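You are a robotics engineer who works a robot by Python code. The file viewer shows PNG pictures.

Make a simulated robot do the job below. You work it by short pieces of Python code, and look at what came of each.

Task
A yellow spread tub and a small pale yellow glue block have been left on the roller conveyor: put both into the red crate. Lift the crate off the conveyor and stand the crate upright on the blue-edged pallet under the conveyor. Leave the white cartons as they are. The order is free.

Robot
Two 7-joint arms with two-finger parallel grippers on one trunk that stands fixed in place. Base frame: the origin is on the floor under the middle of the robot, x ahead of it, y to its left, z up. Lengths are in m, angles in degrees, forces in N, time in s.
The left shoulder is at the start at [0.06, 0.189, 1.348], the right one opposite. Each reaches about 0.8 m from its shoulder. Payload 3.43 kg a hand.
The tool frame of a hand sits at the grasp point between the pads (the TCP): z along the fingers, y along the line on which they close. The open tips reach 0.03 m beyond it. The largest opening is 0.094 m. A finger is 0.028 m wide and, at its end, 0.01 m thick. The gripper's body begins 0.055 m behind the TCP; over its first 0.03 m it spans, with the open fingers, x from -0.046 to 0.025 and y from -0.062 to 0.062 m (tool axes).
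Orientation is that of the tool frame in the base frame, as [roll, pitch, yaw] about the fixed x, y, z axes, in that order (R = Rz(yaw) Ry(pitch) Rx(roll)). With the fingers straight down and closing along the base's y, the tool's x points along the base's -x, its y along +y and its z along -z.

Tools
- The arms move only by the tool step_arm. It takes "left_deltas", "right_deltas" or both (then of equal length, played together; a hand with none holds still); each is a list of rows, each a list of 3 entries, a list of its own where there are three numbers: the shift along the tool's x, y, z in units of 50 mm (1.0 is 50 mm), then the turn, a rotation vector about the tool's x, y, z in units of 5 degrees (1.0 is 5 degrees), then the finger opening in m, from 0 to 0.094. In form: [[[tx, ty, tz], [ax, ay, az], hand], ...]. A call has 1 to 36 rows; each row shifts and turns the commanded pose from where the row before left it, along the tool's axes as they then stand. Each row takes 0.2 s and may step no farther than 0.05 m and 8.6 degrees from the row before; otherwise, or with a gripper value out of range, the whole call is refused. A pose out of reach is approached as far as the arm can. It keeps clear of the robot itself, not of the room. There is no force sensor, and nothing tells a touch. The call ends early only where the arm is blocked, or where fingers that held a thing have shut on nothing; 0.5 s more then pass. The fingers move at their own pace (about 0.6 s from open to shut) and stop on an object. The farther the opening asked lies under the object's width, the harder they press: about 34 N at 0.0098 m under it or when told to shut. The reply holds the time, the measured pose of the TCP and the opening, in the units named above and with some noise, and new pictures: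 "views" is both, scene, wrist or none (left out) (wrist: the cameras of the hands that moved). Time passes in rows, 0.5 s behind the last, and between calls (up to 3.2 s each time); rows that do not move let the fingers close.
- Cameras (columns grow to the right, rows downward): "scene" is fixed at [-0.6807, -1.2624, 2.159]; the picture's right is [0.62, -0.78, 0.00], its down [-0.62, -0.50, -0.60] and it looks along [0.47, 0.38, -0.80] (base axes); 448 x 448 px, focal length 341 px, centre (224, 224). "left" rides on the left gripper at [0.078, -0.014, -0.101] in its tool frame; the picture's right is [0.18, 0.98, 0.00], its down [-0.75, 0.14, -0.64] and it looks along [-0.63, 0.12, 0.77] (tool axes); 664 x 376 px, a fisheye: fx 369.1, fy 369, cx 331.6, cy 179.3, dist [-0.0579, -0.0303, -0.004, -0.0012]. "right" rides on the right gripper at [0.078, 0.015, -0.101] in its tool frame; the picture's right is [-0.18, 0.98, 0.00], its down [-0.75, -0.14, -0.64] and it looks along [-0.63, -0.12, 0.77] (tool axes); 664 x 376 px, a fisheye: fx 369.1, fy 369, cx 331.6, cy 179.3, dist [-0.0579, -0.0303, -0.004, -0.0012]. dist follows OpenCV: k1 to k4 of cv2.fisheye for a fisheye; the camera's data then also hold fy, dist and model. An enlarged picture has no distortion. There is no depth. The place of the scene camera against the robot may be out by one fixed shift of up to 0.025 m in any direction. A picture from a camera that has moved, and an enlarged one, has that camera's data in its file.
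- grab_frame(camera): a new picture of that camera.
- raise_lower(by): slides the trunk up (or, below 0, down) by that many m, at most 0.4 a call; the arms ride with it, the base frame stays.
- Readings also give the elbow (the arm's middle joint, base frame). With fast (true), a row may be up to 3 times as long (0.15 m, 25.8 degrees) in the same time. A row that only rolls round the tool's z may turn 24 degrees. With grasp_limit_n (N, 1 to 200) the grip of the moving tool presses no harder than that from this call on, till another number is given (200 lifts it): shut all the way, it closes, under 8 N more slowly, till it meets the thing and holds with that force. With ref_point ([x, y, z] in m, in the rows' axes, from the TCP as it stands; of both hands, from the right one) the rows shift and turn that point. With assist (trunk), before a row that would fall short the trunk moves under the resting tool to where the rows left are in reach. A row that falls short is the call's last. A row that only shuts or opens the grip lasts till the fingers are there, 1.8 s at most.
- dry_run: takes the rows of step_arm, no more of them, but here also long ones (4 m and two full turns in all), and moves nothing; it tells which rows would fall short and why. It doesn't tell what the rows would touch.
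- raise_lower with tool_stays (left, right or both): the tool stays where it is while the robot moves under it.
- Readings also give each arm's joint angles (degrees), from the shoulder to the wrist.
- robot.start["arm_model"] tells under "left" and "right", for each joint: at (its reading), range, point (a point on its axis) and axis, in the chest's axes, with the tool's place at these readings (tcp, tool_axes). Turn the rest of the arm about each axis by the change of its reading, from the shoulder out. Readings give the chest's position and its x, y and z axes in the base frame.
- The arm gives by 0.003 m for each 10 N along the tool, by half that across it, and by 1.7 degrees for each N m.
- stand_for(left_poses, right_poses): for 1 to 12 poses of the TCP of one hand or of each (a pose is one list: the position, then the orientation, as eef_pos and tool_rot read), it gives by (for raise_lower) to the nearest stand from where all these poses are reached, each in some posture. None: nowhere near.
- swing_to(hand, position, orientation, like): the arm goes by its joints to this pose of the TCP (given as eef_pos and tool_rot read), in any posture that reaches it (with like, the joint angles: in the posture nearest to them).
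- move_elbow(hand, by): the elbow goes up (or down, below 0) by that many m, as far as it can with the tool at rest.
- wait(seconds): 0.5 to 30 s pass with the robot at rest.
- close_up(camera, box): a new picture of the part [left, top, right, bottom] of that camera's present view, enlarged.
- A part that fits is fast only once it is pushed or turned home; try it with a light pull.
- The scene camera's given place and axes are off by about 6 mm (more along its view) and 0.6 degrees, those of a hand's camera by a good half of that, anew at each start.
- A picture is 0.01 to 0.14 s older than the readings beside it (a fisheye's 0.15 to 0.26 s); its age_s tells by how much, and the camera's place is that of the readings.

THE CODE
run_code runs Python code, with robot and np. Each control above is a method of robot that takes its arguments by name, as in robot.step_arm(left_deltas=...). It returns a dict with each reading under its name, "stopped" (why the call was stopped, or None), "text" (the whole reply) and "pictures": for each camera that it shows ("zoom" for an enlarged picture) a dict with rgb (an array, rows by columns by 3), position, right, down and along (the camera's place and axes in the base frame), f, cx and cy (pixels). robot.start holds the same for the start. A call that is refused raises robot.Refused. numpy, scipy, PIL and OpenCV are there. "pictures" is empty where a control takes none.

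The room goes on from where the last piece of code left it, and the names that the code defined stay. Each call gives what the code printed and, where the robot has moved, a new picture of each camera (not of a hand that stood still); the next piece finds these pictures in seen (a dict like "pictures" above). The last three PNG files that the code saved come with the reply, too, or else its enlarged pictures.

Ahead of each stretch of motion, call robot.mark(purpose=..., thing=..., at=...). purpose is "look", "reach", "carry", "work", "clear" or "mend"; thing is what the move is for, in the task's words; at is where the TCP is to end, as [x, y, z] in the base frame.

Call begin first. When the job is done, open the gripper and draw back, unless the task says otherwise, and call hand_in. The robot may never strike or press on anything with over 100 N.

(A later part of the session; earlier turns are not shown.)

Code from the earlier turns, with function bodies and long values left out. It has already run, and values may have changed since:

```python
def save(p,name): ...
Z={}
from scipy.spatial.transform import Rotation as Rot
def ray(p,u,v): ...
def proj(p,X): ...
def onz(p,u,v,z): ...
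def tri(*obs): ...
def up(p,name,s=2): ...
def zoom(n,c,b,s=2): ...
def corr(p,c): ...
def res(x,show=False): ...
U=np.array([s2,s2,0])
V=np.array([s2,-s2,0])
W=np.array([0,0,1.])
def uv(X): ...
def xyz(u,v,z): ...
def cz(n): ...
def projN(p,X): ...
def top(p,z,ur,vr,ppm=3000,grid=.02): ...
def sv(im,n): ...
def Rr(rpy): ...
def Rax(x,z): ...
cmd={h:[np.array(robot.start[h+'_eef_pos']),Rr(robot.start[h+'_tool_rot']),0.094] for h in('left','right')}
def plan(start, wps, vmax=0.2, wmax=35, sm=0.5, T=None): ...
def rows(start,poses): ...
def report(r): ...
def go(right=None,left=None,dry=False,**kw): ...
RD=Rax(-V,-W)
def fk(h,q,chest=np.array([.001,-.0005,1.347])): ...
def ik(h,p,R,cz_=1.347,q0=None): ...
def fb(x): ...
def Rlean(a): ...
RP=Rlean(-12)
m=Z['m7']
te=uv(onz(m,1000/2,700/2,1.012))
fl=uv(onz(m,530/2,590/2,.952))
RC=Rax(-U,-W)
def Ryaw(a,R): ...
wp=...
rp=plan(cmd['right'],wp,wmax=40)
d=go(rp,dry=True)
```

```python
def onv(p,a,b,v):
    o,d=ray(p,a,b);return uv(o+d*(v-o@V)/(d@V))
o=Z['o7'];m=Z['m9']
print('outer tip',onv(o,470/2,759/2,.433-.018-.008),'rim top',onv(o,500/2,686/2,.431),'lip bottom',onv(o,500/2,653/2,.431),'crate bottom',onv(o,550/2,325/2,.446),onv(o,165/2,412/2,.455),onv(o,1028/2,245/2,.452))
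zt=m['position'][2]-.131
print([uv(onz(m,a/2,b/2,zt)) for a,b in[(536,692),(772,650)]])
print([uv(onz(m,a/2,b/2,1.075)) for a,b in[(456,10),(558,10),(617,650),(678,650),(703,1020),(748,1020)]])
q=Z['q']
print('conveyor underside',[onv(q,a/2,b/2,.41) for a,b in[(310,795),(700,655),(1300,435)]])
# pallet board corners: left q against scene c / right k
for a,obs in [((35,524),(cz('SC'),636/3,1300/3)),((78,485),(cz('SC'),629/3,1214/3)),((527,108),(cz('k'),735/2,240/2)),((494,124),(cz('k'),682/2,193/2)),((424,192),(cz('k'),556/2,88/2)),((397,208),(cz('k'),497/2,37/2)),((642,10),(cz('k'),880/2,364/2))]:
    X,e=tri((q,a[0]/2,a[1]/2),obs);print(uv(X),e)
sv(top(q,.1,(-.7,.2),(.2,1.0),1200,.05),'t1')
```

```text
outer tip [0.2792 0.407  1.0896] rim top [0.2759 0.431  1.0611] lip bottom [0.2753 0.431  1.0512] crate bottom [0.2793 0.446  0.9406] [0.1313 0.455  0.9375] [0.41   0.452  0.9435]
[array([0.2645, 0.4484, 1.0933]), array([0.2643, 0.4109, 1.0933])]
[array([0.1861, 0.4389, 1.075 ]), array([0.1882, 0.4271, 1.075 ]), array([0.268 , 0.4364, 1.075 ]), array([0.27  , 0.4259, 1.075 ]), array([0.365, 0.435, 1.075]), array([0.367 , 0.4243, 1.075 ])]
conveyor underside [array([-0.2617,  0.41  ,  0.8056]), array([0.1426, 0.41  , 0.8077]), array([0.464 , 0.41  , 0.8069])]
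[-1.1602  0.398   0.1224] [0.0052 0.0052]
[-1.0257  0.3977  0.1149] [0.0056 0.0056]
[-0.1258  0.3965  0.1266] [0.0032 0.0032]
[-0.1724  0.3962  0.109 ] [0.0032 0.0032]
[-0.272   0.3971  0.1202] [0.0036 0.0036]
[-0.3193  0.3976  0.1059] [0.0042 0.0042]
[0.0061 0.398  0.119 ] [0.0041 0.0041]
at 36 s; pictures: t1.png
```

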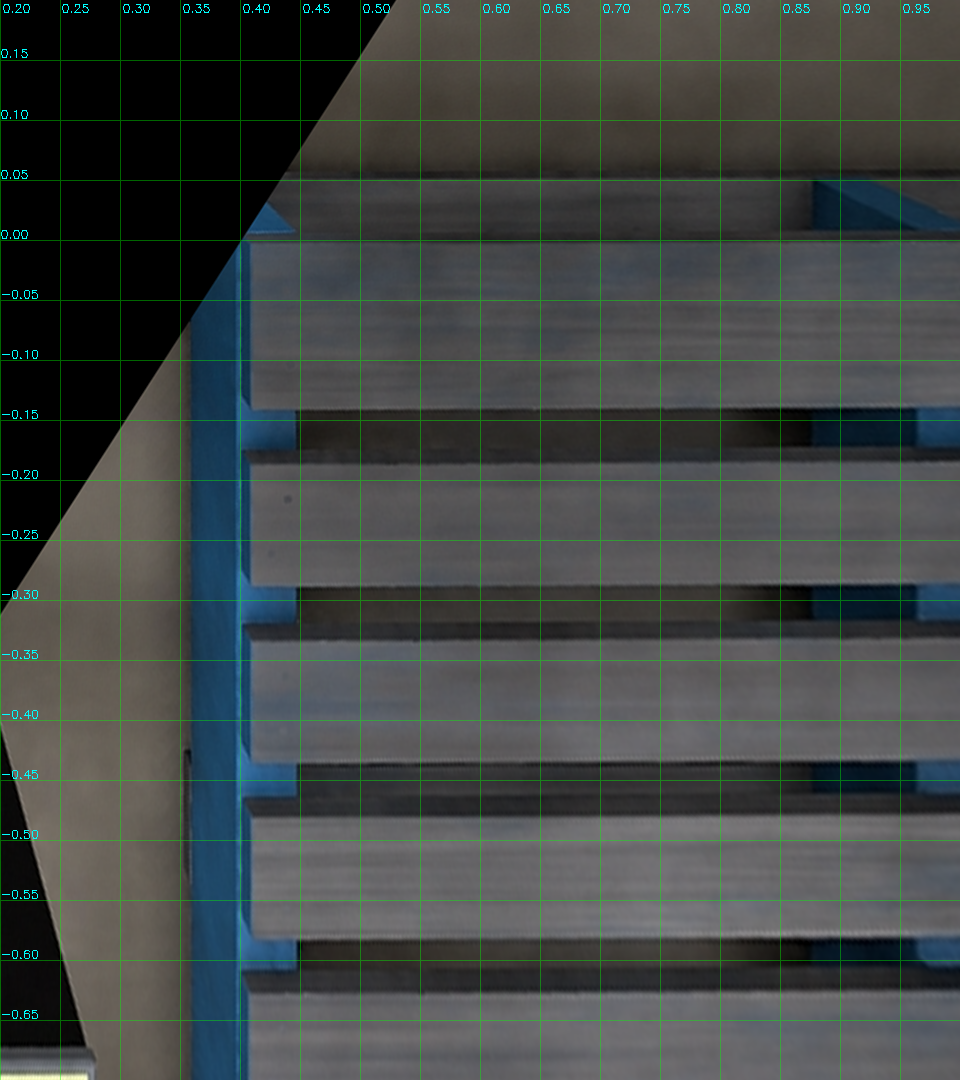

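```python
PG=xyz(.275,.439,1.027)
rp=plan(cmd['right'],[(xyz(.275,.439,1.09),RC,.029,.1),(PG,RC,.029,.1)])
rp+=[[PG,RC,.029],[PG,RC,0.]]
r=go(rp,grasp_limit_n=200)
zoom('o8','left',[320,70,540,260],1);zoom('m10','right',[130,0,540,220],1);zoom('p6','scene',[160,75,235,150])
```

```text
t 38.9 stopped None
left uvz [0.4131 0.0559 1.1915] err [ 0.003  -0.0007  0.0015] rot err [-0.1414 -0.1414 -0.    ] gap 0.094 
   q [34.3, 10.3, 39.5, 103.5, 36.4, 55.0, -153.0] elbow [ 0.3461 -0.0605  1.5813]
right uvz [0.2756 0.4364 1.03  ] err [ 0.0006 -0.0026  0.003 ] rot err [-0.8001 -0.0993  0.1007] gap 0.0176 
   q [-9.9, 53.9, 18.8, 79.5, -1.7, 27.4, -33.7] elbow [0.1476 0.3419 1.4582]
chest [0.0025, 0.0017, 1.3518]
at 39 s; pictures: scene, right, o8.png, m10.png, p6.png
```

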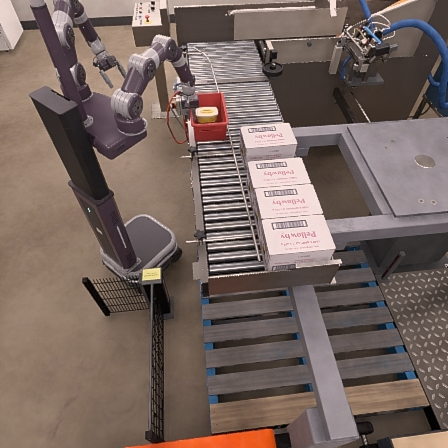

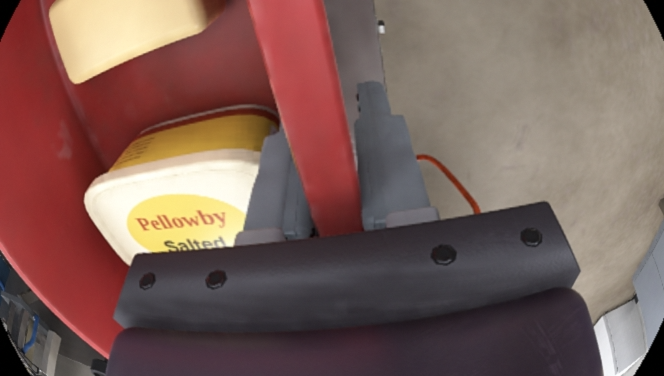

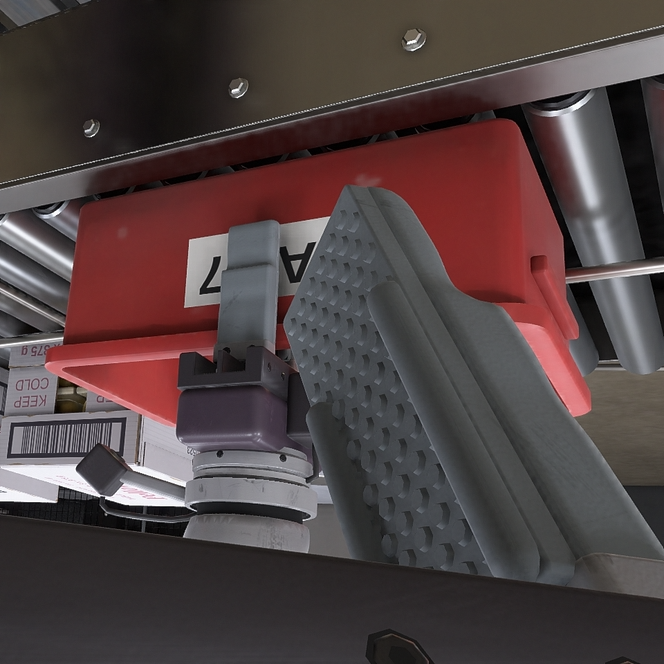

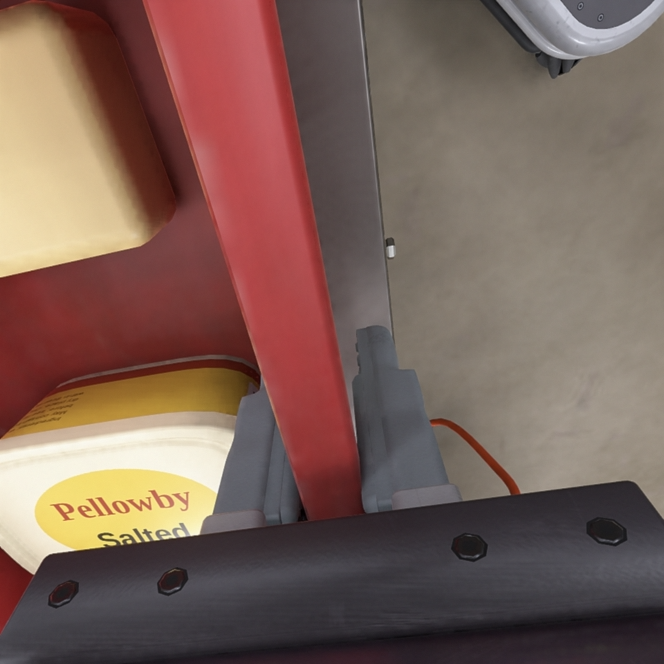

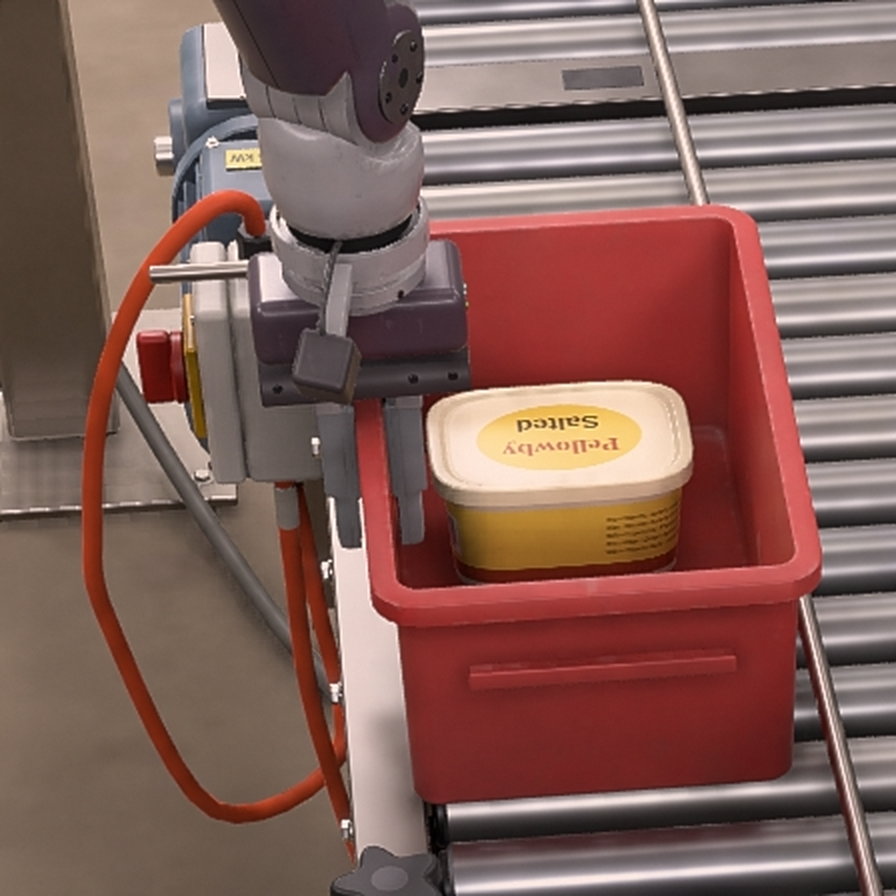

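```python
def RCt(a): a=np.radians(a);return Rax(-U,np.sin(a)*V-np.cos(a)*W)
def cpose(u,v,z,a,sp=None):
    # u,v,z: place of the rim between the pads
    R=RCt(a);w=(xyz(u,v,z)+R.apply([0,0,.032]),R,0.)
    return w if sp is None else w+(sp,)
robot.mark(purpose='carry',thing='red crate',at=list(map(float,xyz(-.19,.45,.205))))
rp=plan(cmd['right'],[cpose(.275,.439,1.075,5,.04),cpose(.275,.439,1.11,7,.06)],wmax=10)
r=go(rp)
zoom('o9','left',[320,70,540,260]);zoom('m11','right',[130,0,540,220],1);zoom('p7','scene',[160,70,235,145])
```

```text
t 41.0 stopped None
left uvz [0.4134 0.0559 1.1911] err [ 0.0033 -0.0007  0.0011] rot err [-0.1414 -0.1414 -0.    ] gap 0.094 
   q [34.3, 10.3, 39.5, 103.5, 36.4, 55.0, -153.1] elbow [ 0.3461 -0.0605  1.5813]
right uvz [0.2749 0.4387 1.0796] err [-0.0001 -0.0042  0.0014] rot err [ 0.3    -0.1    -0.0003] gap 0.0135 
   q [-11.8, 44.7, 19.7, 85.4, -12.5, 27.1, -22.3] elbow [0.1333 0.3258 1.5039]
chest [0.0021, 0.002, 1.3518]
at 41 s; pictures: scene, right, o9.png, m11.png, p7.png
```

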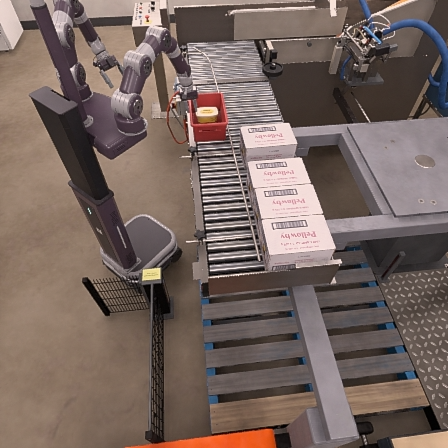

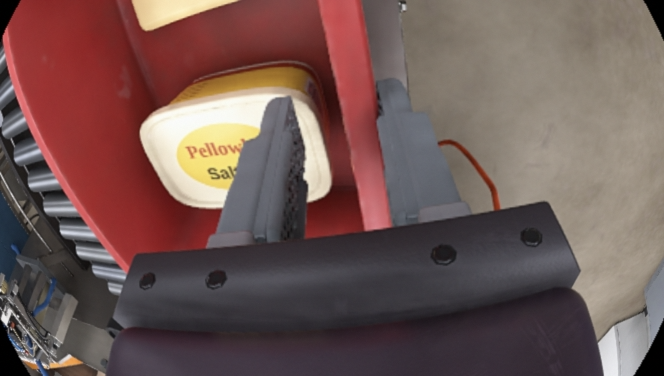

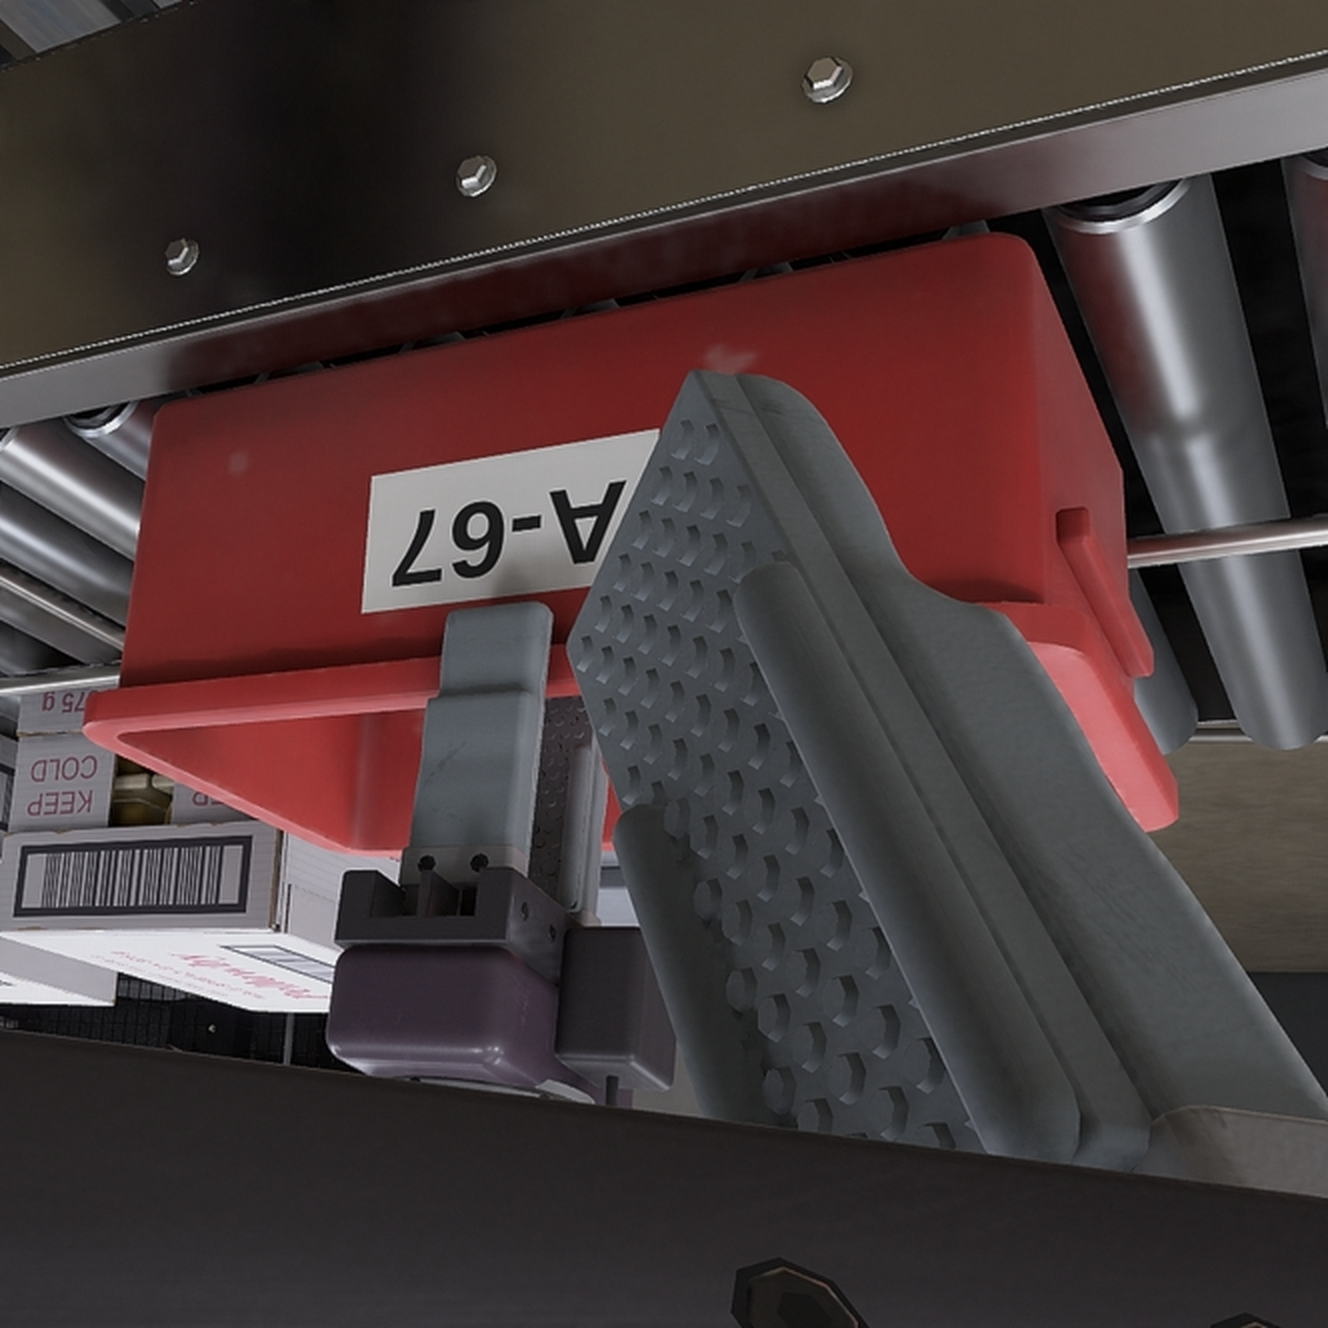

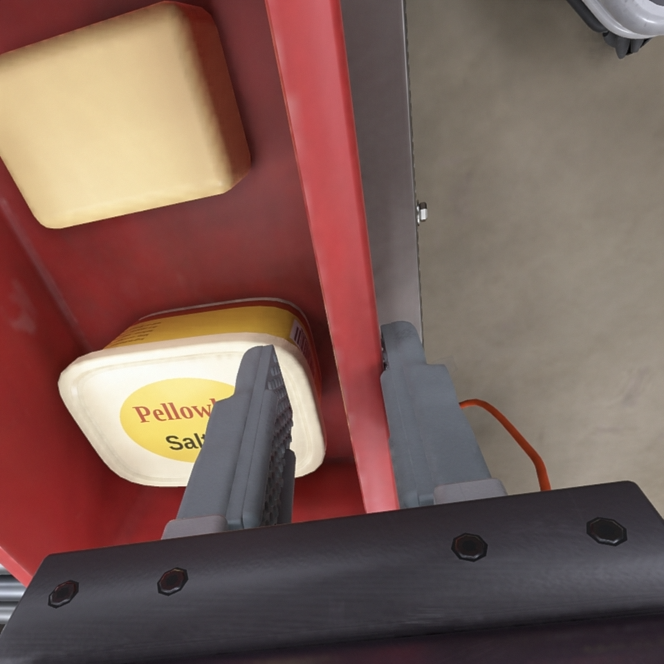

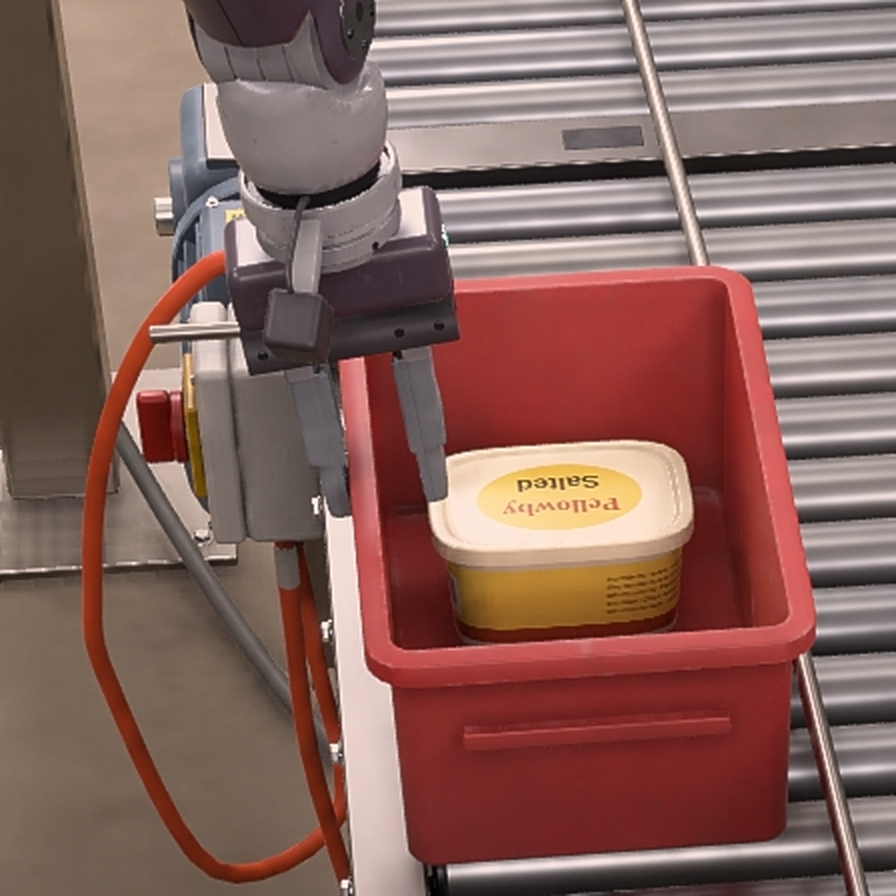

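```python
print(r['text']);print(rows([PG,RC,0],rp))
r=robot.wait(seconds=.5);print(r['text'])
zoom('m12','right',[130,0,540,220],1)
```

```text
time_s: 41.0
left_eef_pos: [0.3318, 0.2528, 1.1911]
left_tool_rot: [180.0, 36.2, 90.0]
left_finger_gap: 0.094
left_joint angles: [34.3, 10.3, 39.5, 103.5, 36.4, 55.0, -153.1]
left_elbow: [0.2019, 0.2875, 1.5813]
right_eef_pos: [0.5046, -0.1158, 1.0796]
right_tool_rot: [-173.3, -0.1, -135.0]
right_finger_gap: 0.0135
right_joint angles: [-11.8, 44.7, 19.7, 85.4, -12.5, 27.1, -22.3]
right_elbow: [0.3246, -0.1361, 1.5039]
right joints allow a turn about the tool's z of: [190.0, -150.0]
trunk travel left (down, up): [-0.924, 0.066]
chest position: [0.0021, 0.002, 1.3518]
chest axes: [[1.0, 0.0, -0.0014], [0.0, 1.0, -0.001], [0.0014, 0.001, 1.0]]
[[[2.766187285543173e-19, -0.004718404072401313, -0.027274817622791048], [0.08458669473774227, 0.0, 3.816674282832996e-15], 0.0], [[1.3694433955507965e-15, -0.013665569416216357, -0.07566457107203835], [0.2349695256794123, -4.969703753021912e-17, -6.361220803868047e-15], 0.0], [[-9.746614620441412e-16, -0.02342793930567099, -0.12492371942750148], [0.3574400068840588, -5.963781799901073e-17, 1.242454541646057e-18], 0.0], [[5.937425395214335e-16, -0.026342526003234785, -0.16893808719134196], [0.29283577165868524, 1.1927404599920618e-16, 1.2710140526790408e-15], 0.0], [[-1.7635669565823334e-15, -0.028659581953361456, -0.2102242007730474], [0.19381018575799083, -1.9878703690865832e-16, -3.8142262706848815e-15], 0.0], [[1.5781282615947539e-15, -0.029581614460636767, -0.2206068756229794], [0.12721270027539394, 8.746570288007241e-16, 1.3994512460811585e-14], 0.0], [[1.8716367965116265e-16, -0.020269246003558793, -0.1395187054904167], [0.08025382943168366, -3.1805611815407825e-16, -5.09386751731141e-15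], 0.0], [[-1.7673826629073505e-15, -0.007648508048867256, -0.05017439882057288], [0.028891285575032555, 6.361111047734114e-16, 3.801757774622342e-15], 0.0]]
time_s: 41.5
left_eef_pos: [0.3318, 0.2523, 1.1912]
left_tool_rot: [180.0, 36.2, 90.0]
left_finger_gap: 0.094
left_joint angles: [34.3, 10.3, 39.5, 103.4, 36.4, 55.0, -153.0]
left_elbow: [0.2019, 0.2875, 1.5813]
right_eef_pos: [0.5048, -0.1159, 1.0796]
right_tool_rot: [-173.4, -0.1, -135.0]
right_finger_gap: 0.0137
right_joint angles: [-11.8, 44.9, 19.5, 85.1, -12.2, 27.4, -22.6]
right_elbow: [0.327, -0.1321, 1.4983]
trunk travel left (down, up): [-0.924, 0.066]
chest position: [0.0017, 0.0014, 1.3513]
chest axes: [[1.0, -0.0001, -0.0011], [0.0001, 1.0, -0.0006], [0.0011, 0.0006, 1.0]]
at 41 s; pictures: scene, m12.png
```

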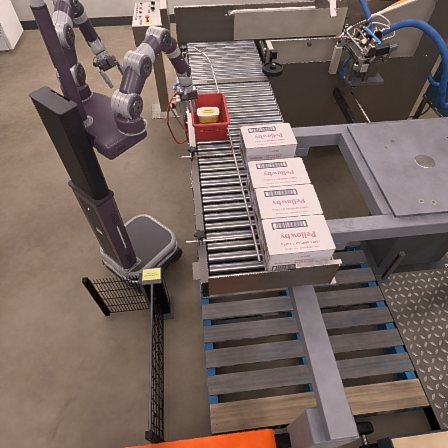

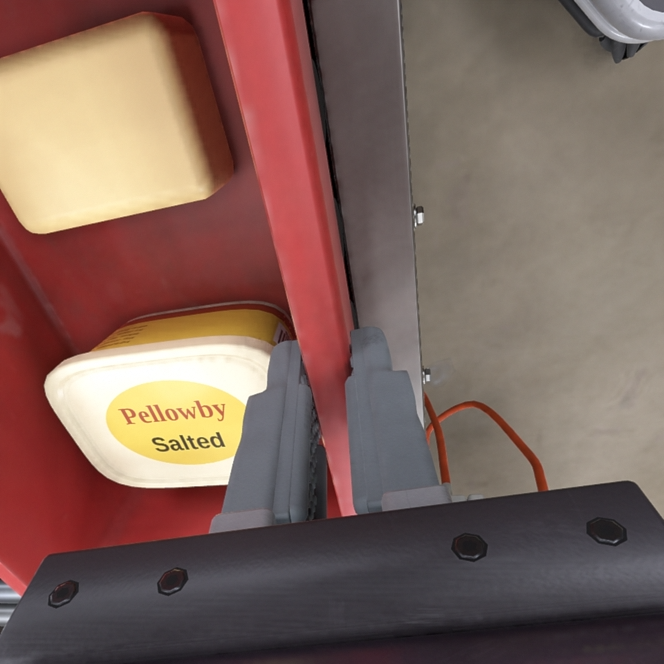

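```python
print([Z[n]['age_s'] for n in('o9','m11','p7')])
robot.mark(purpose='mend',thing='red crate',at=list(map(float,cpose(.275,.444,1.059,4)[0])))
c=cmd['right'];st=[c[0],c[1],.027]
w=cpose(.275,.444,1.059,4)
rp=[st]+plan(st,[(w[0],w[1],.027,.08)])+[[w[0],w[1],.027],[w[0],w[1],0.]]
r=go(rp)
zoom('m13','right',[130,0,540,220],1);zoom('p8','scene',[160,70,235,145]);zoom('o10','left',[320,70,540,260],1)
```

```text
[0.162, 0.231, 0.108]
t 43.9 stopped None
left uvz [0.4132 0.0563 1.1912] err [ 0.0031 -0.0003  0.0012] rot err [-0.1414 -0.1414 -0.    ] gap 0.094 
   q [34.3, 10.3, 39.5, 103.5, 36.4, 55.0, -153.1] elbow [ 0.3461 -0.0605  1.5813]
right uvz [0.2765 0.4437 1.0293] err [ 0.0015 -0.0025  0.0022] rot err [ 0.1    -0.0001  0.1   ] gap 0.018 
   q [-10.3, 53.4, 19.7, 79.5, -7.6, 25.2, -28.0] elbow [0.1484 0.3417 1.4584]
chest [0.0018, 0.0003, 1.3515]
at 44 s; pictures: scene, right, m13.png, p8.png, o10.png
```

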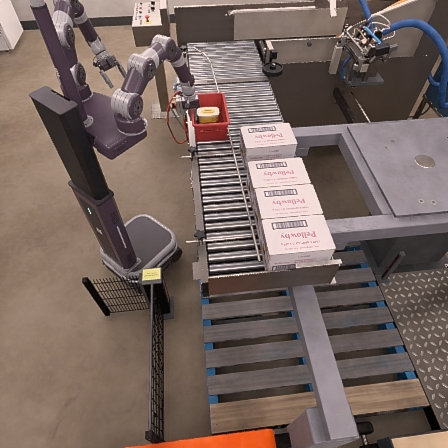

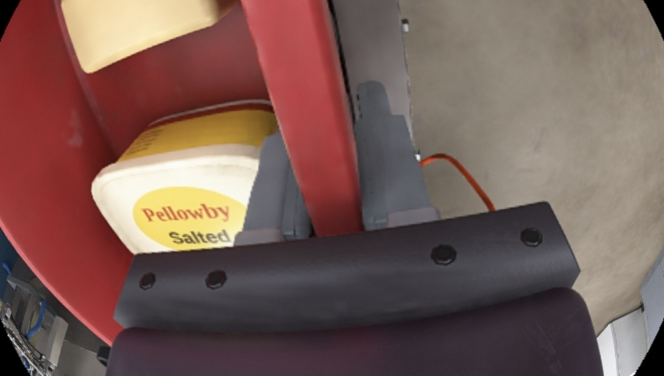

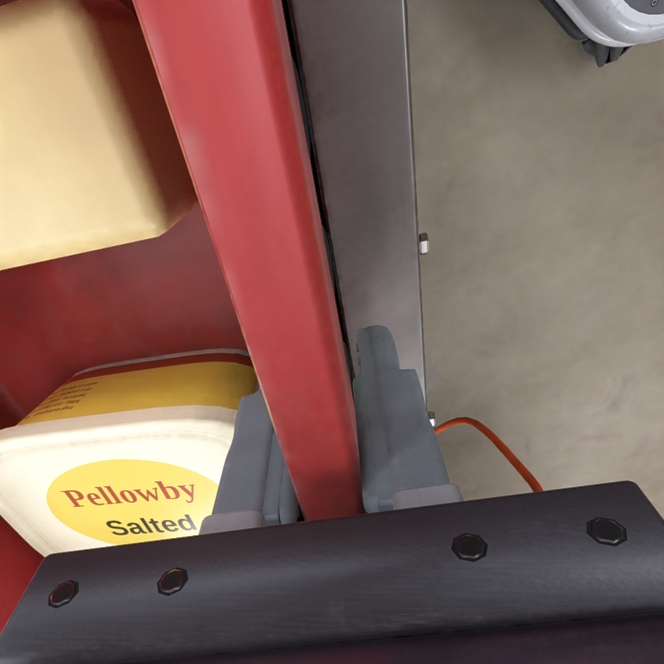

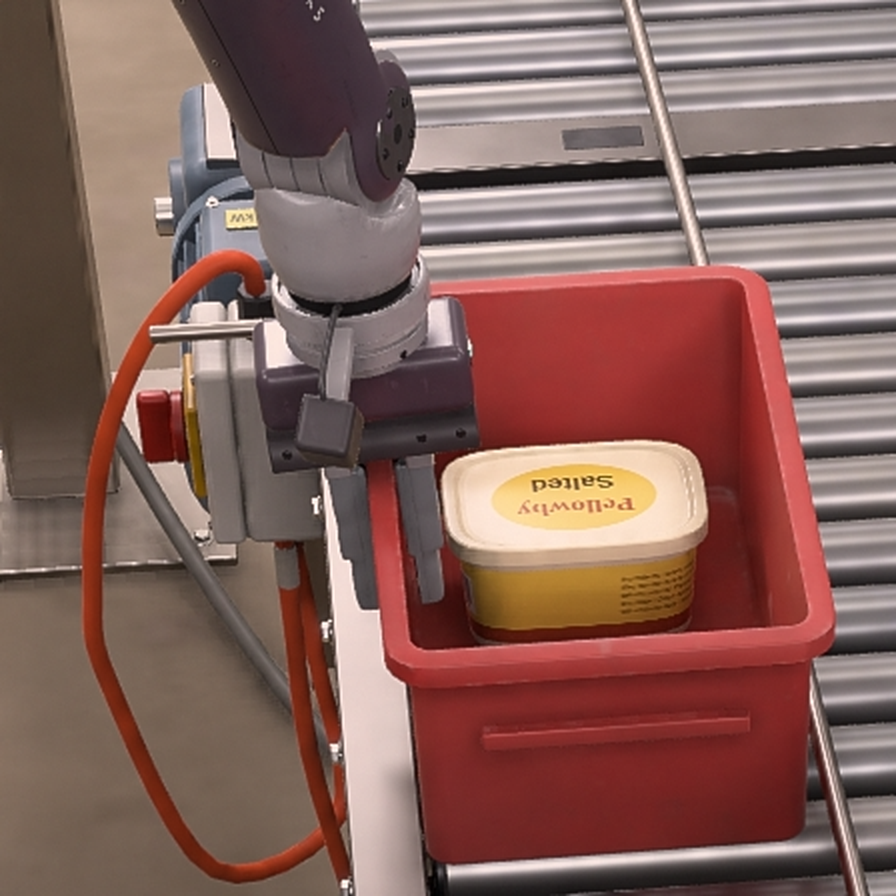

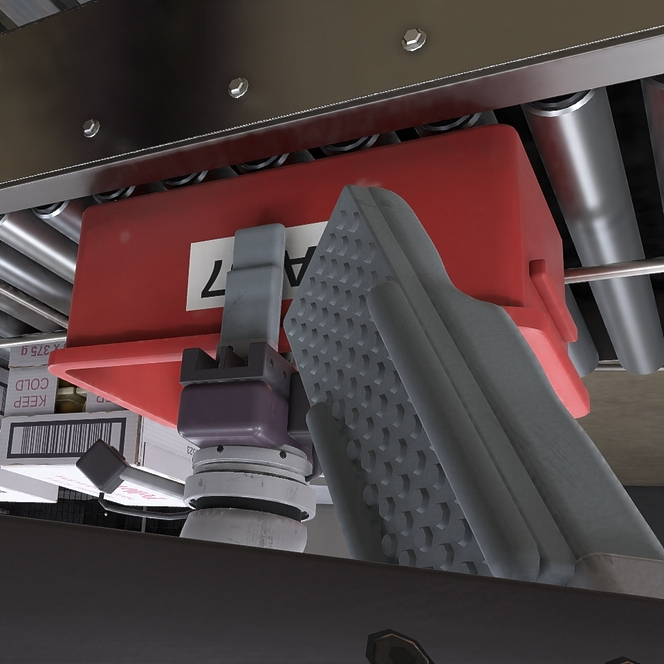

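```python
robot.mark(purpose='carry',thing='red crate',at=list(map(float,xyz(-.19,.45,.205))))
rp=plan(cmd['right'],[cpose(.275,.440,1.081,6,.035)],wmax=10)
r=go(rp)
zoom('m14','right',[130,0,540,220],1);zoom('p9','scene',[160,70,235,145]);zoom('o11','left',[320,70,540,260])
```

```text
t 45.4 stopped None
left uvz [0.4117 0.0559 1.1916] err [ 0.0016 -0.0007  0.0016] rot err [ 0.1852 -0.0439 -0.0174] gap 0.094 
   q [34.4, 10.1, 39.5, 103.6, 36.4, 55.0, -153.1] elbow [ 0.3432 -0.0623  1.5819]
right uvz [0.277  0.4411 1.0519] err [ 0.002  -0.0023  0.0027] rot err [ 0.4997 -0.1013  0.2996] gap 0.0195 
   q [-11.4, 49.1, 20.2, 82.4, -10.9, 25.5, -24.1] elbow [0.1455 0.3339 1.4794]
chest [0.0031, 0.0002, 1.3516]
at 45 s; pictures: scene, right, m14.png, p9.png, o11.png
```

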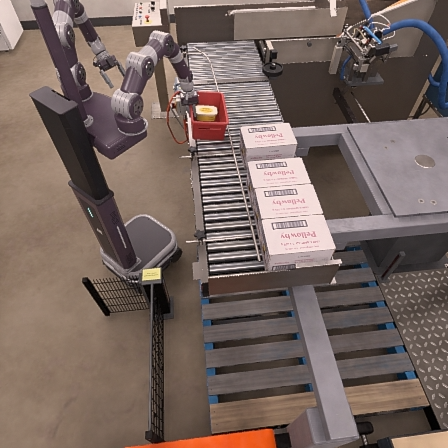

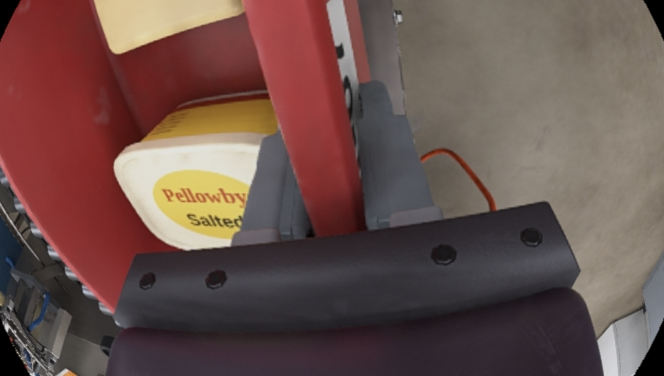

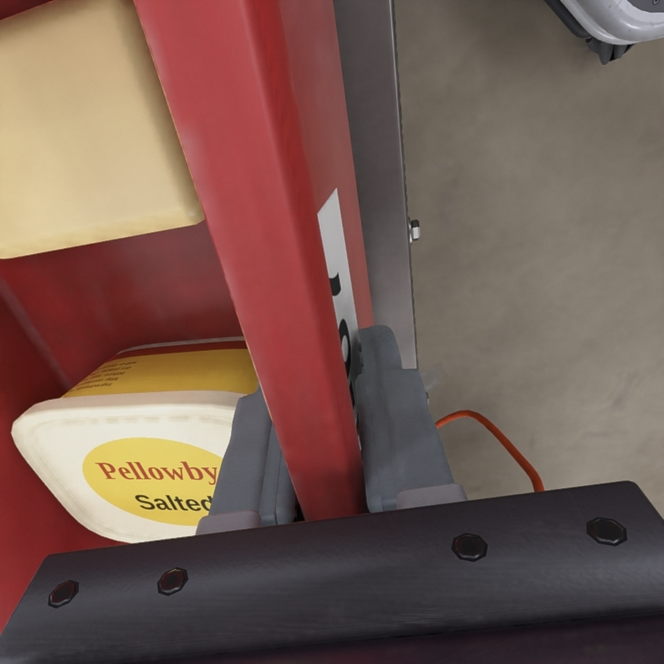

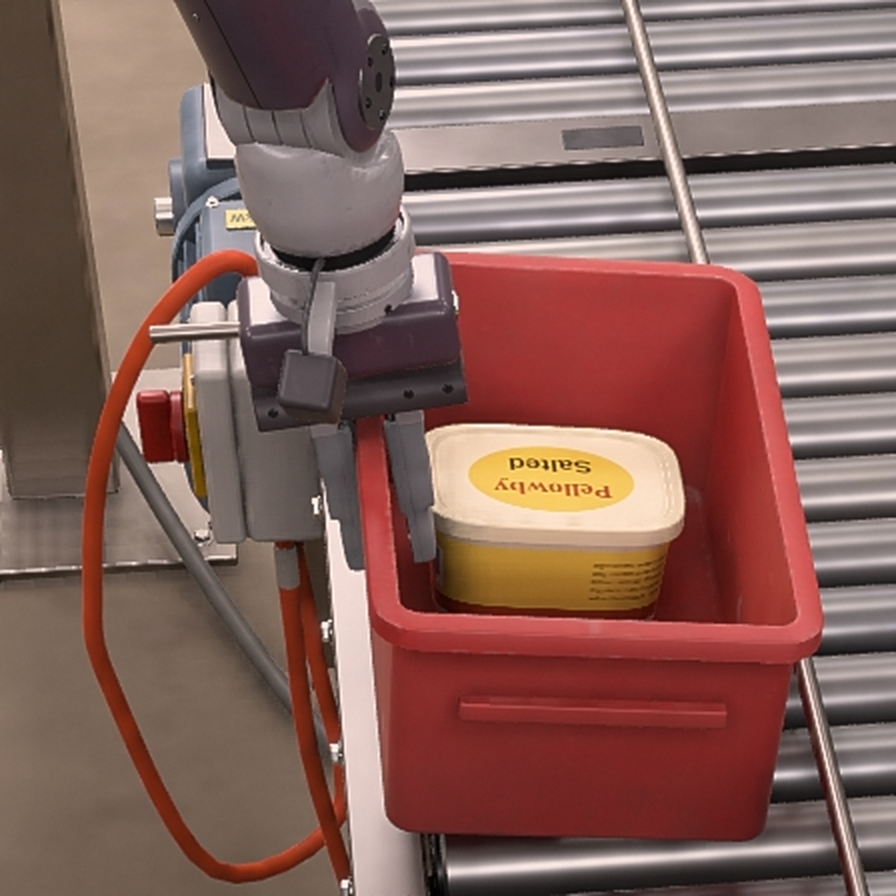

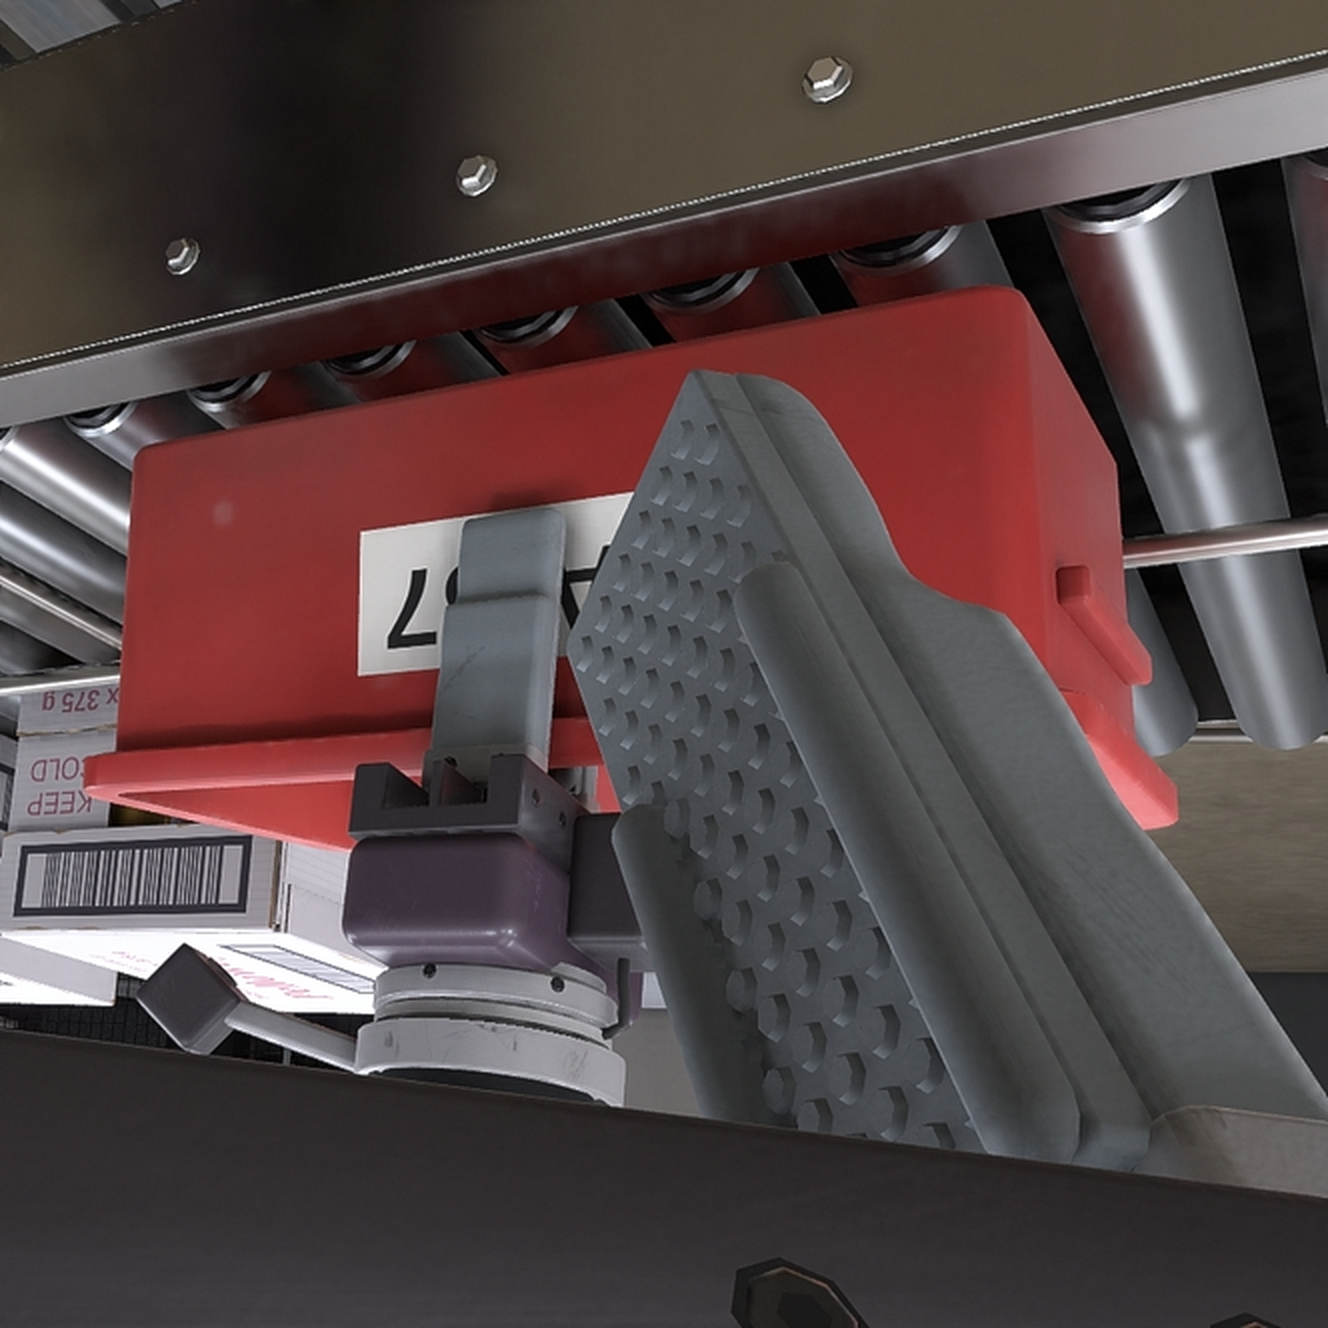

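```python
rp=plan(cmd['right'],[cpose(.275,.434,1.094,16,.035)],wmax=10)
r=go(rp)
zoom('m15','right',[130,0,540,220],1);zoom('p10','scene',[160,70,235,145]);zoom('o12','left',[320,70,540,260])
```

```text
t 48.1 stopped None
left uvz [0.4117 0.0556 1.1914] err [ 0.0016 -0.0009  0.0014] rot err [ 0.1852 -0.0439 -0.0174] gap 0.094 
   q [34.4, 9.1, 42.1, 101.8, 36.3, 55.2, -153.0] elbow [ 0.3443 -0.0575  1.5844]
right uvz [0.2765 0.4391 1.0655] err [ 0.0015 -0.0037  0.0023] rot err [ 0.5    -0.0009  0.2   ] gap 0.0193 
   q [-15.4, 44.4, 23.8, 86.3, -38.2, 22.0, 5.5] elbow [0.1449 0.3101 1.4924]
chest [0.0033, 0.0003, 1.3528]
at 48 s; pictures: scene, right, m15.png, p10.png, o12.png
```

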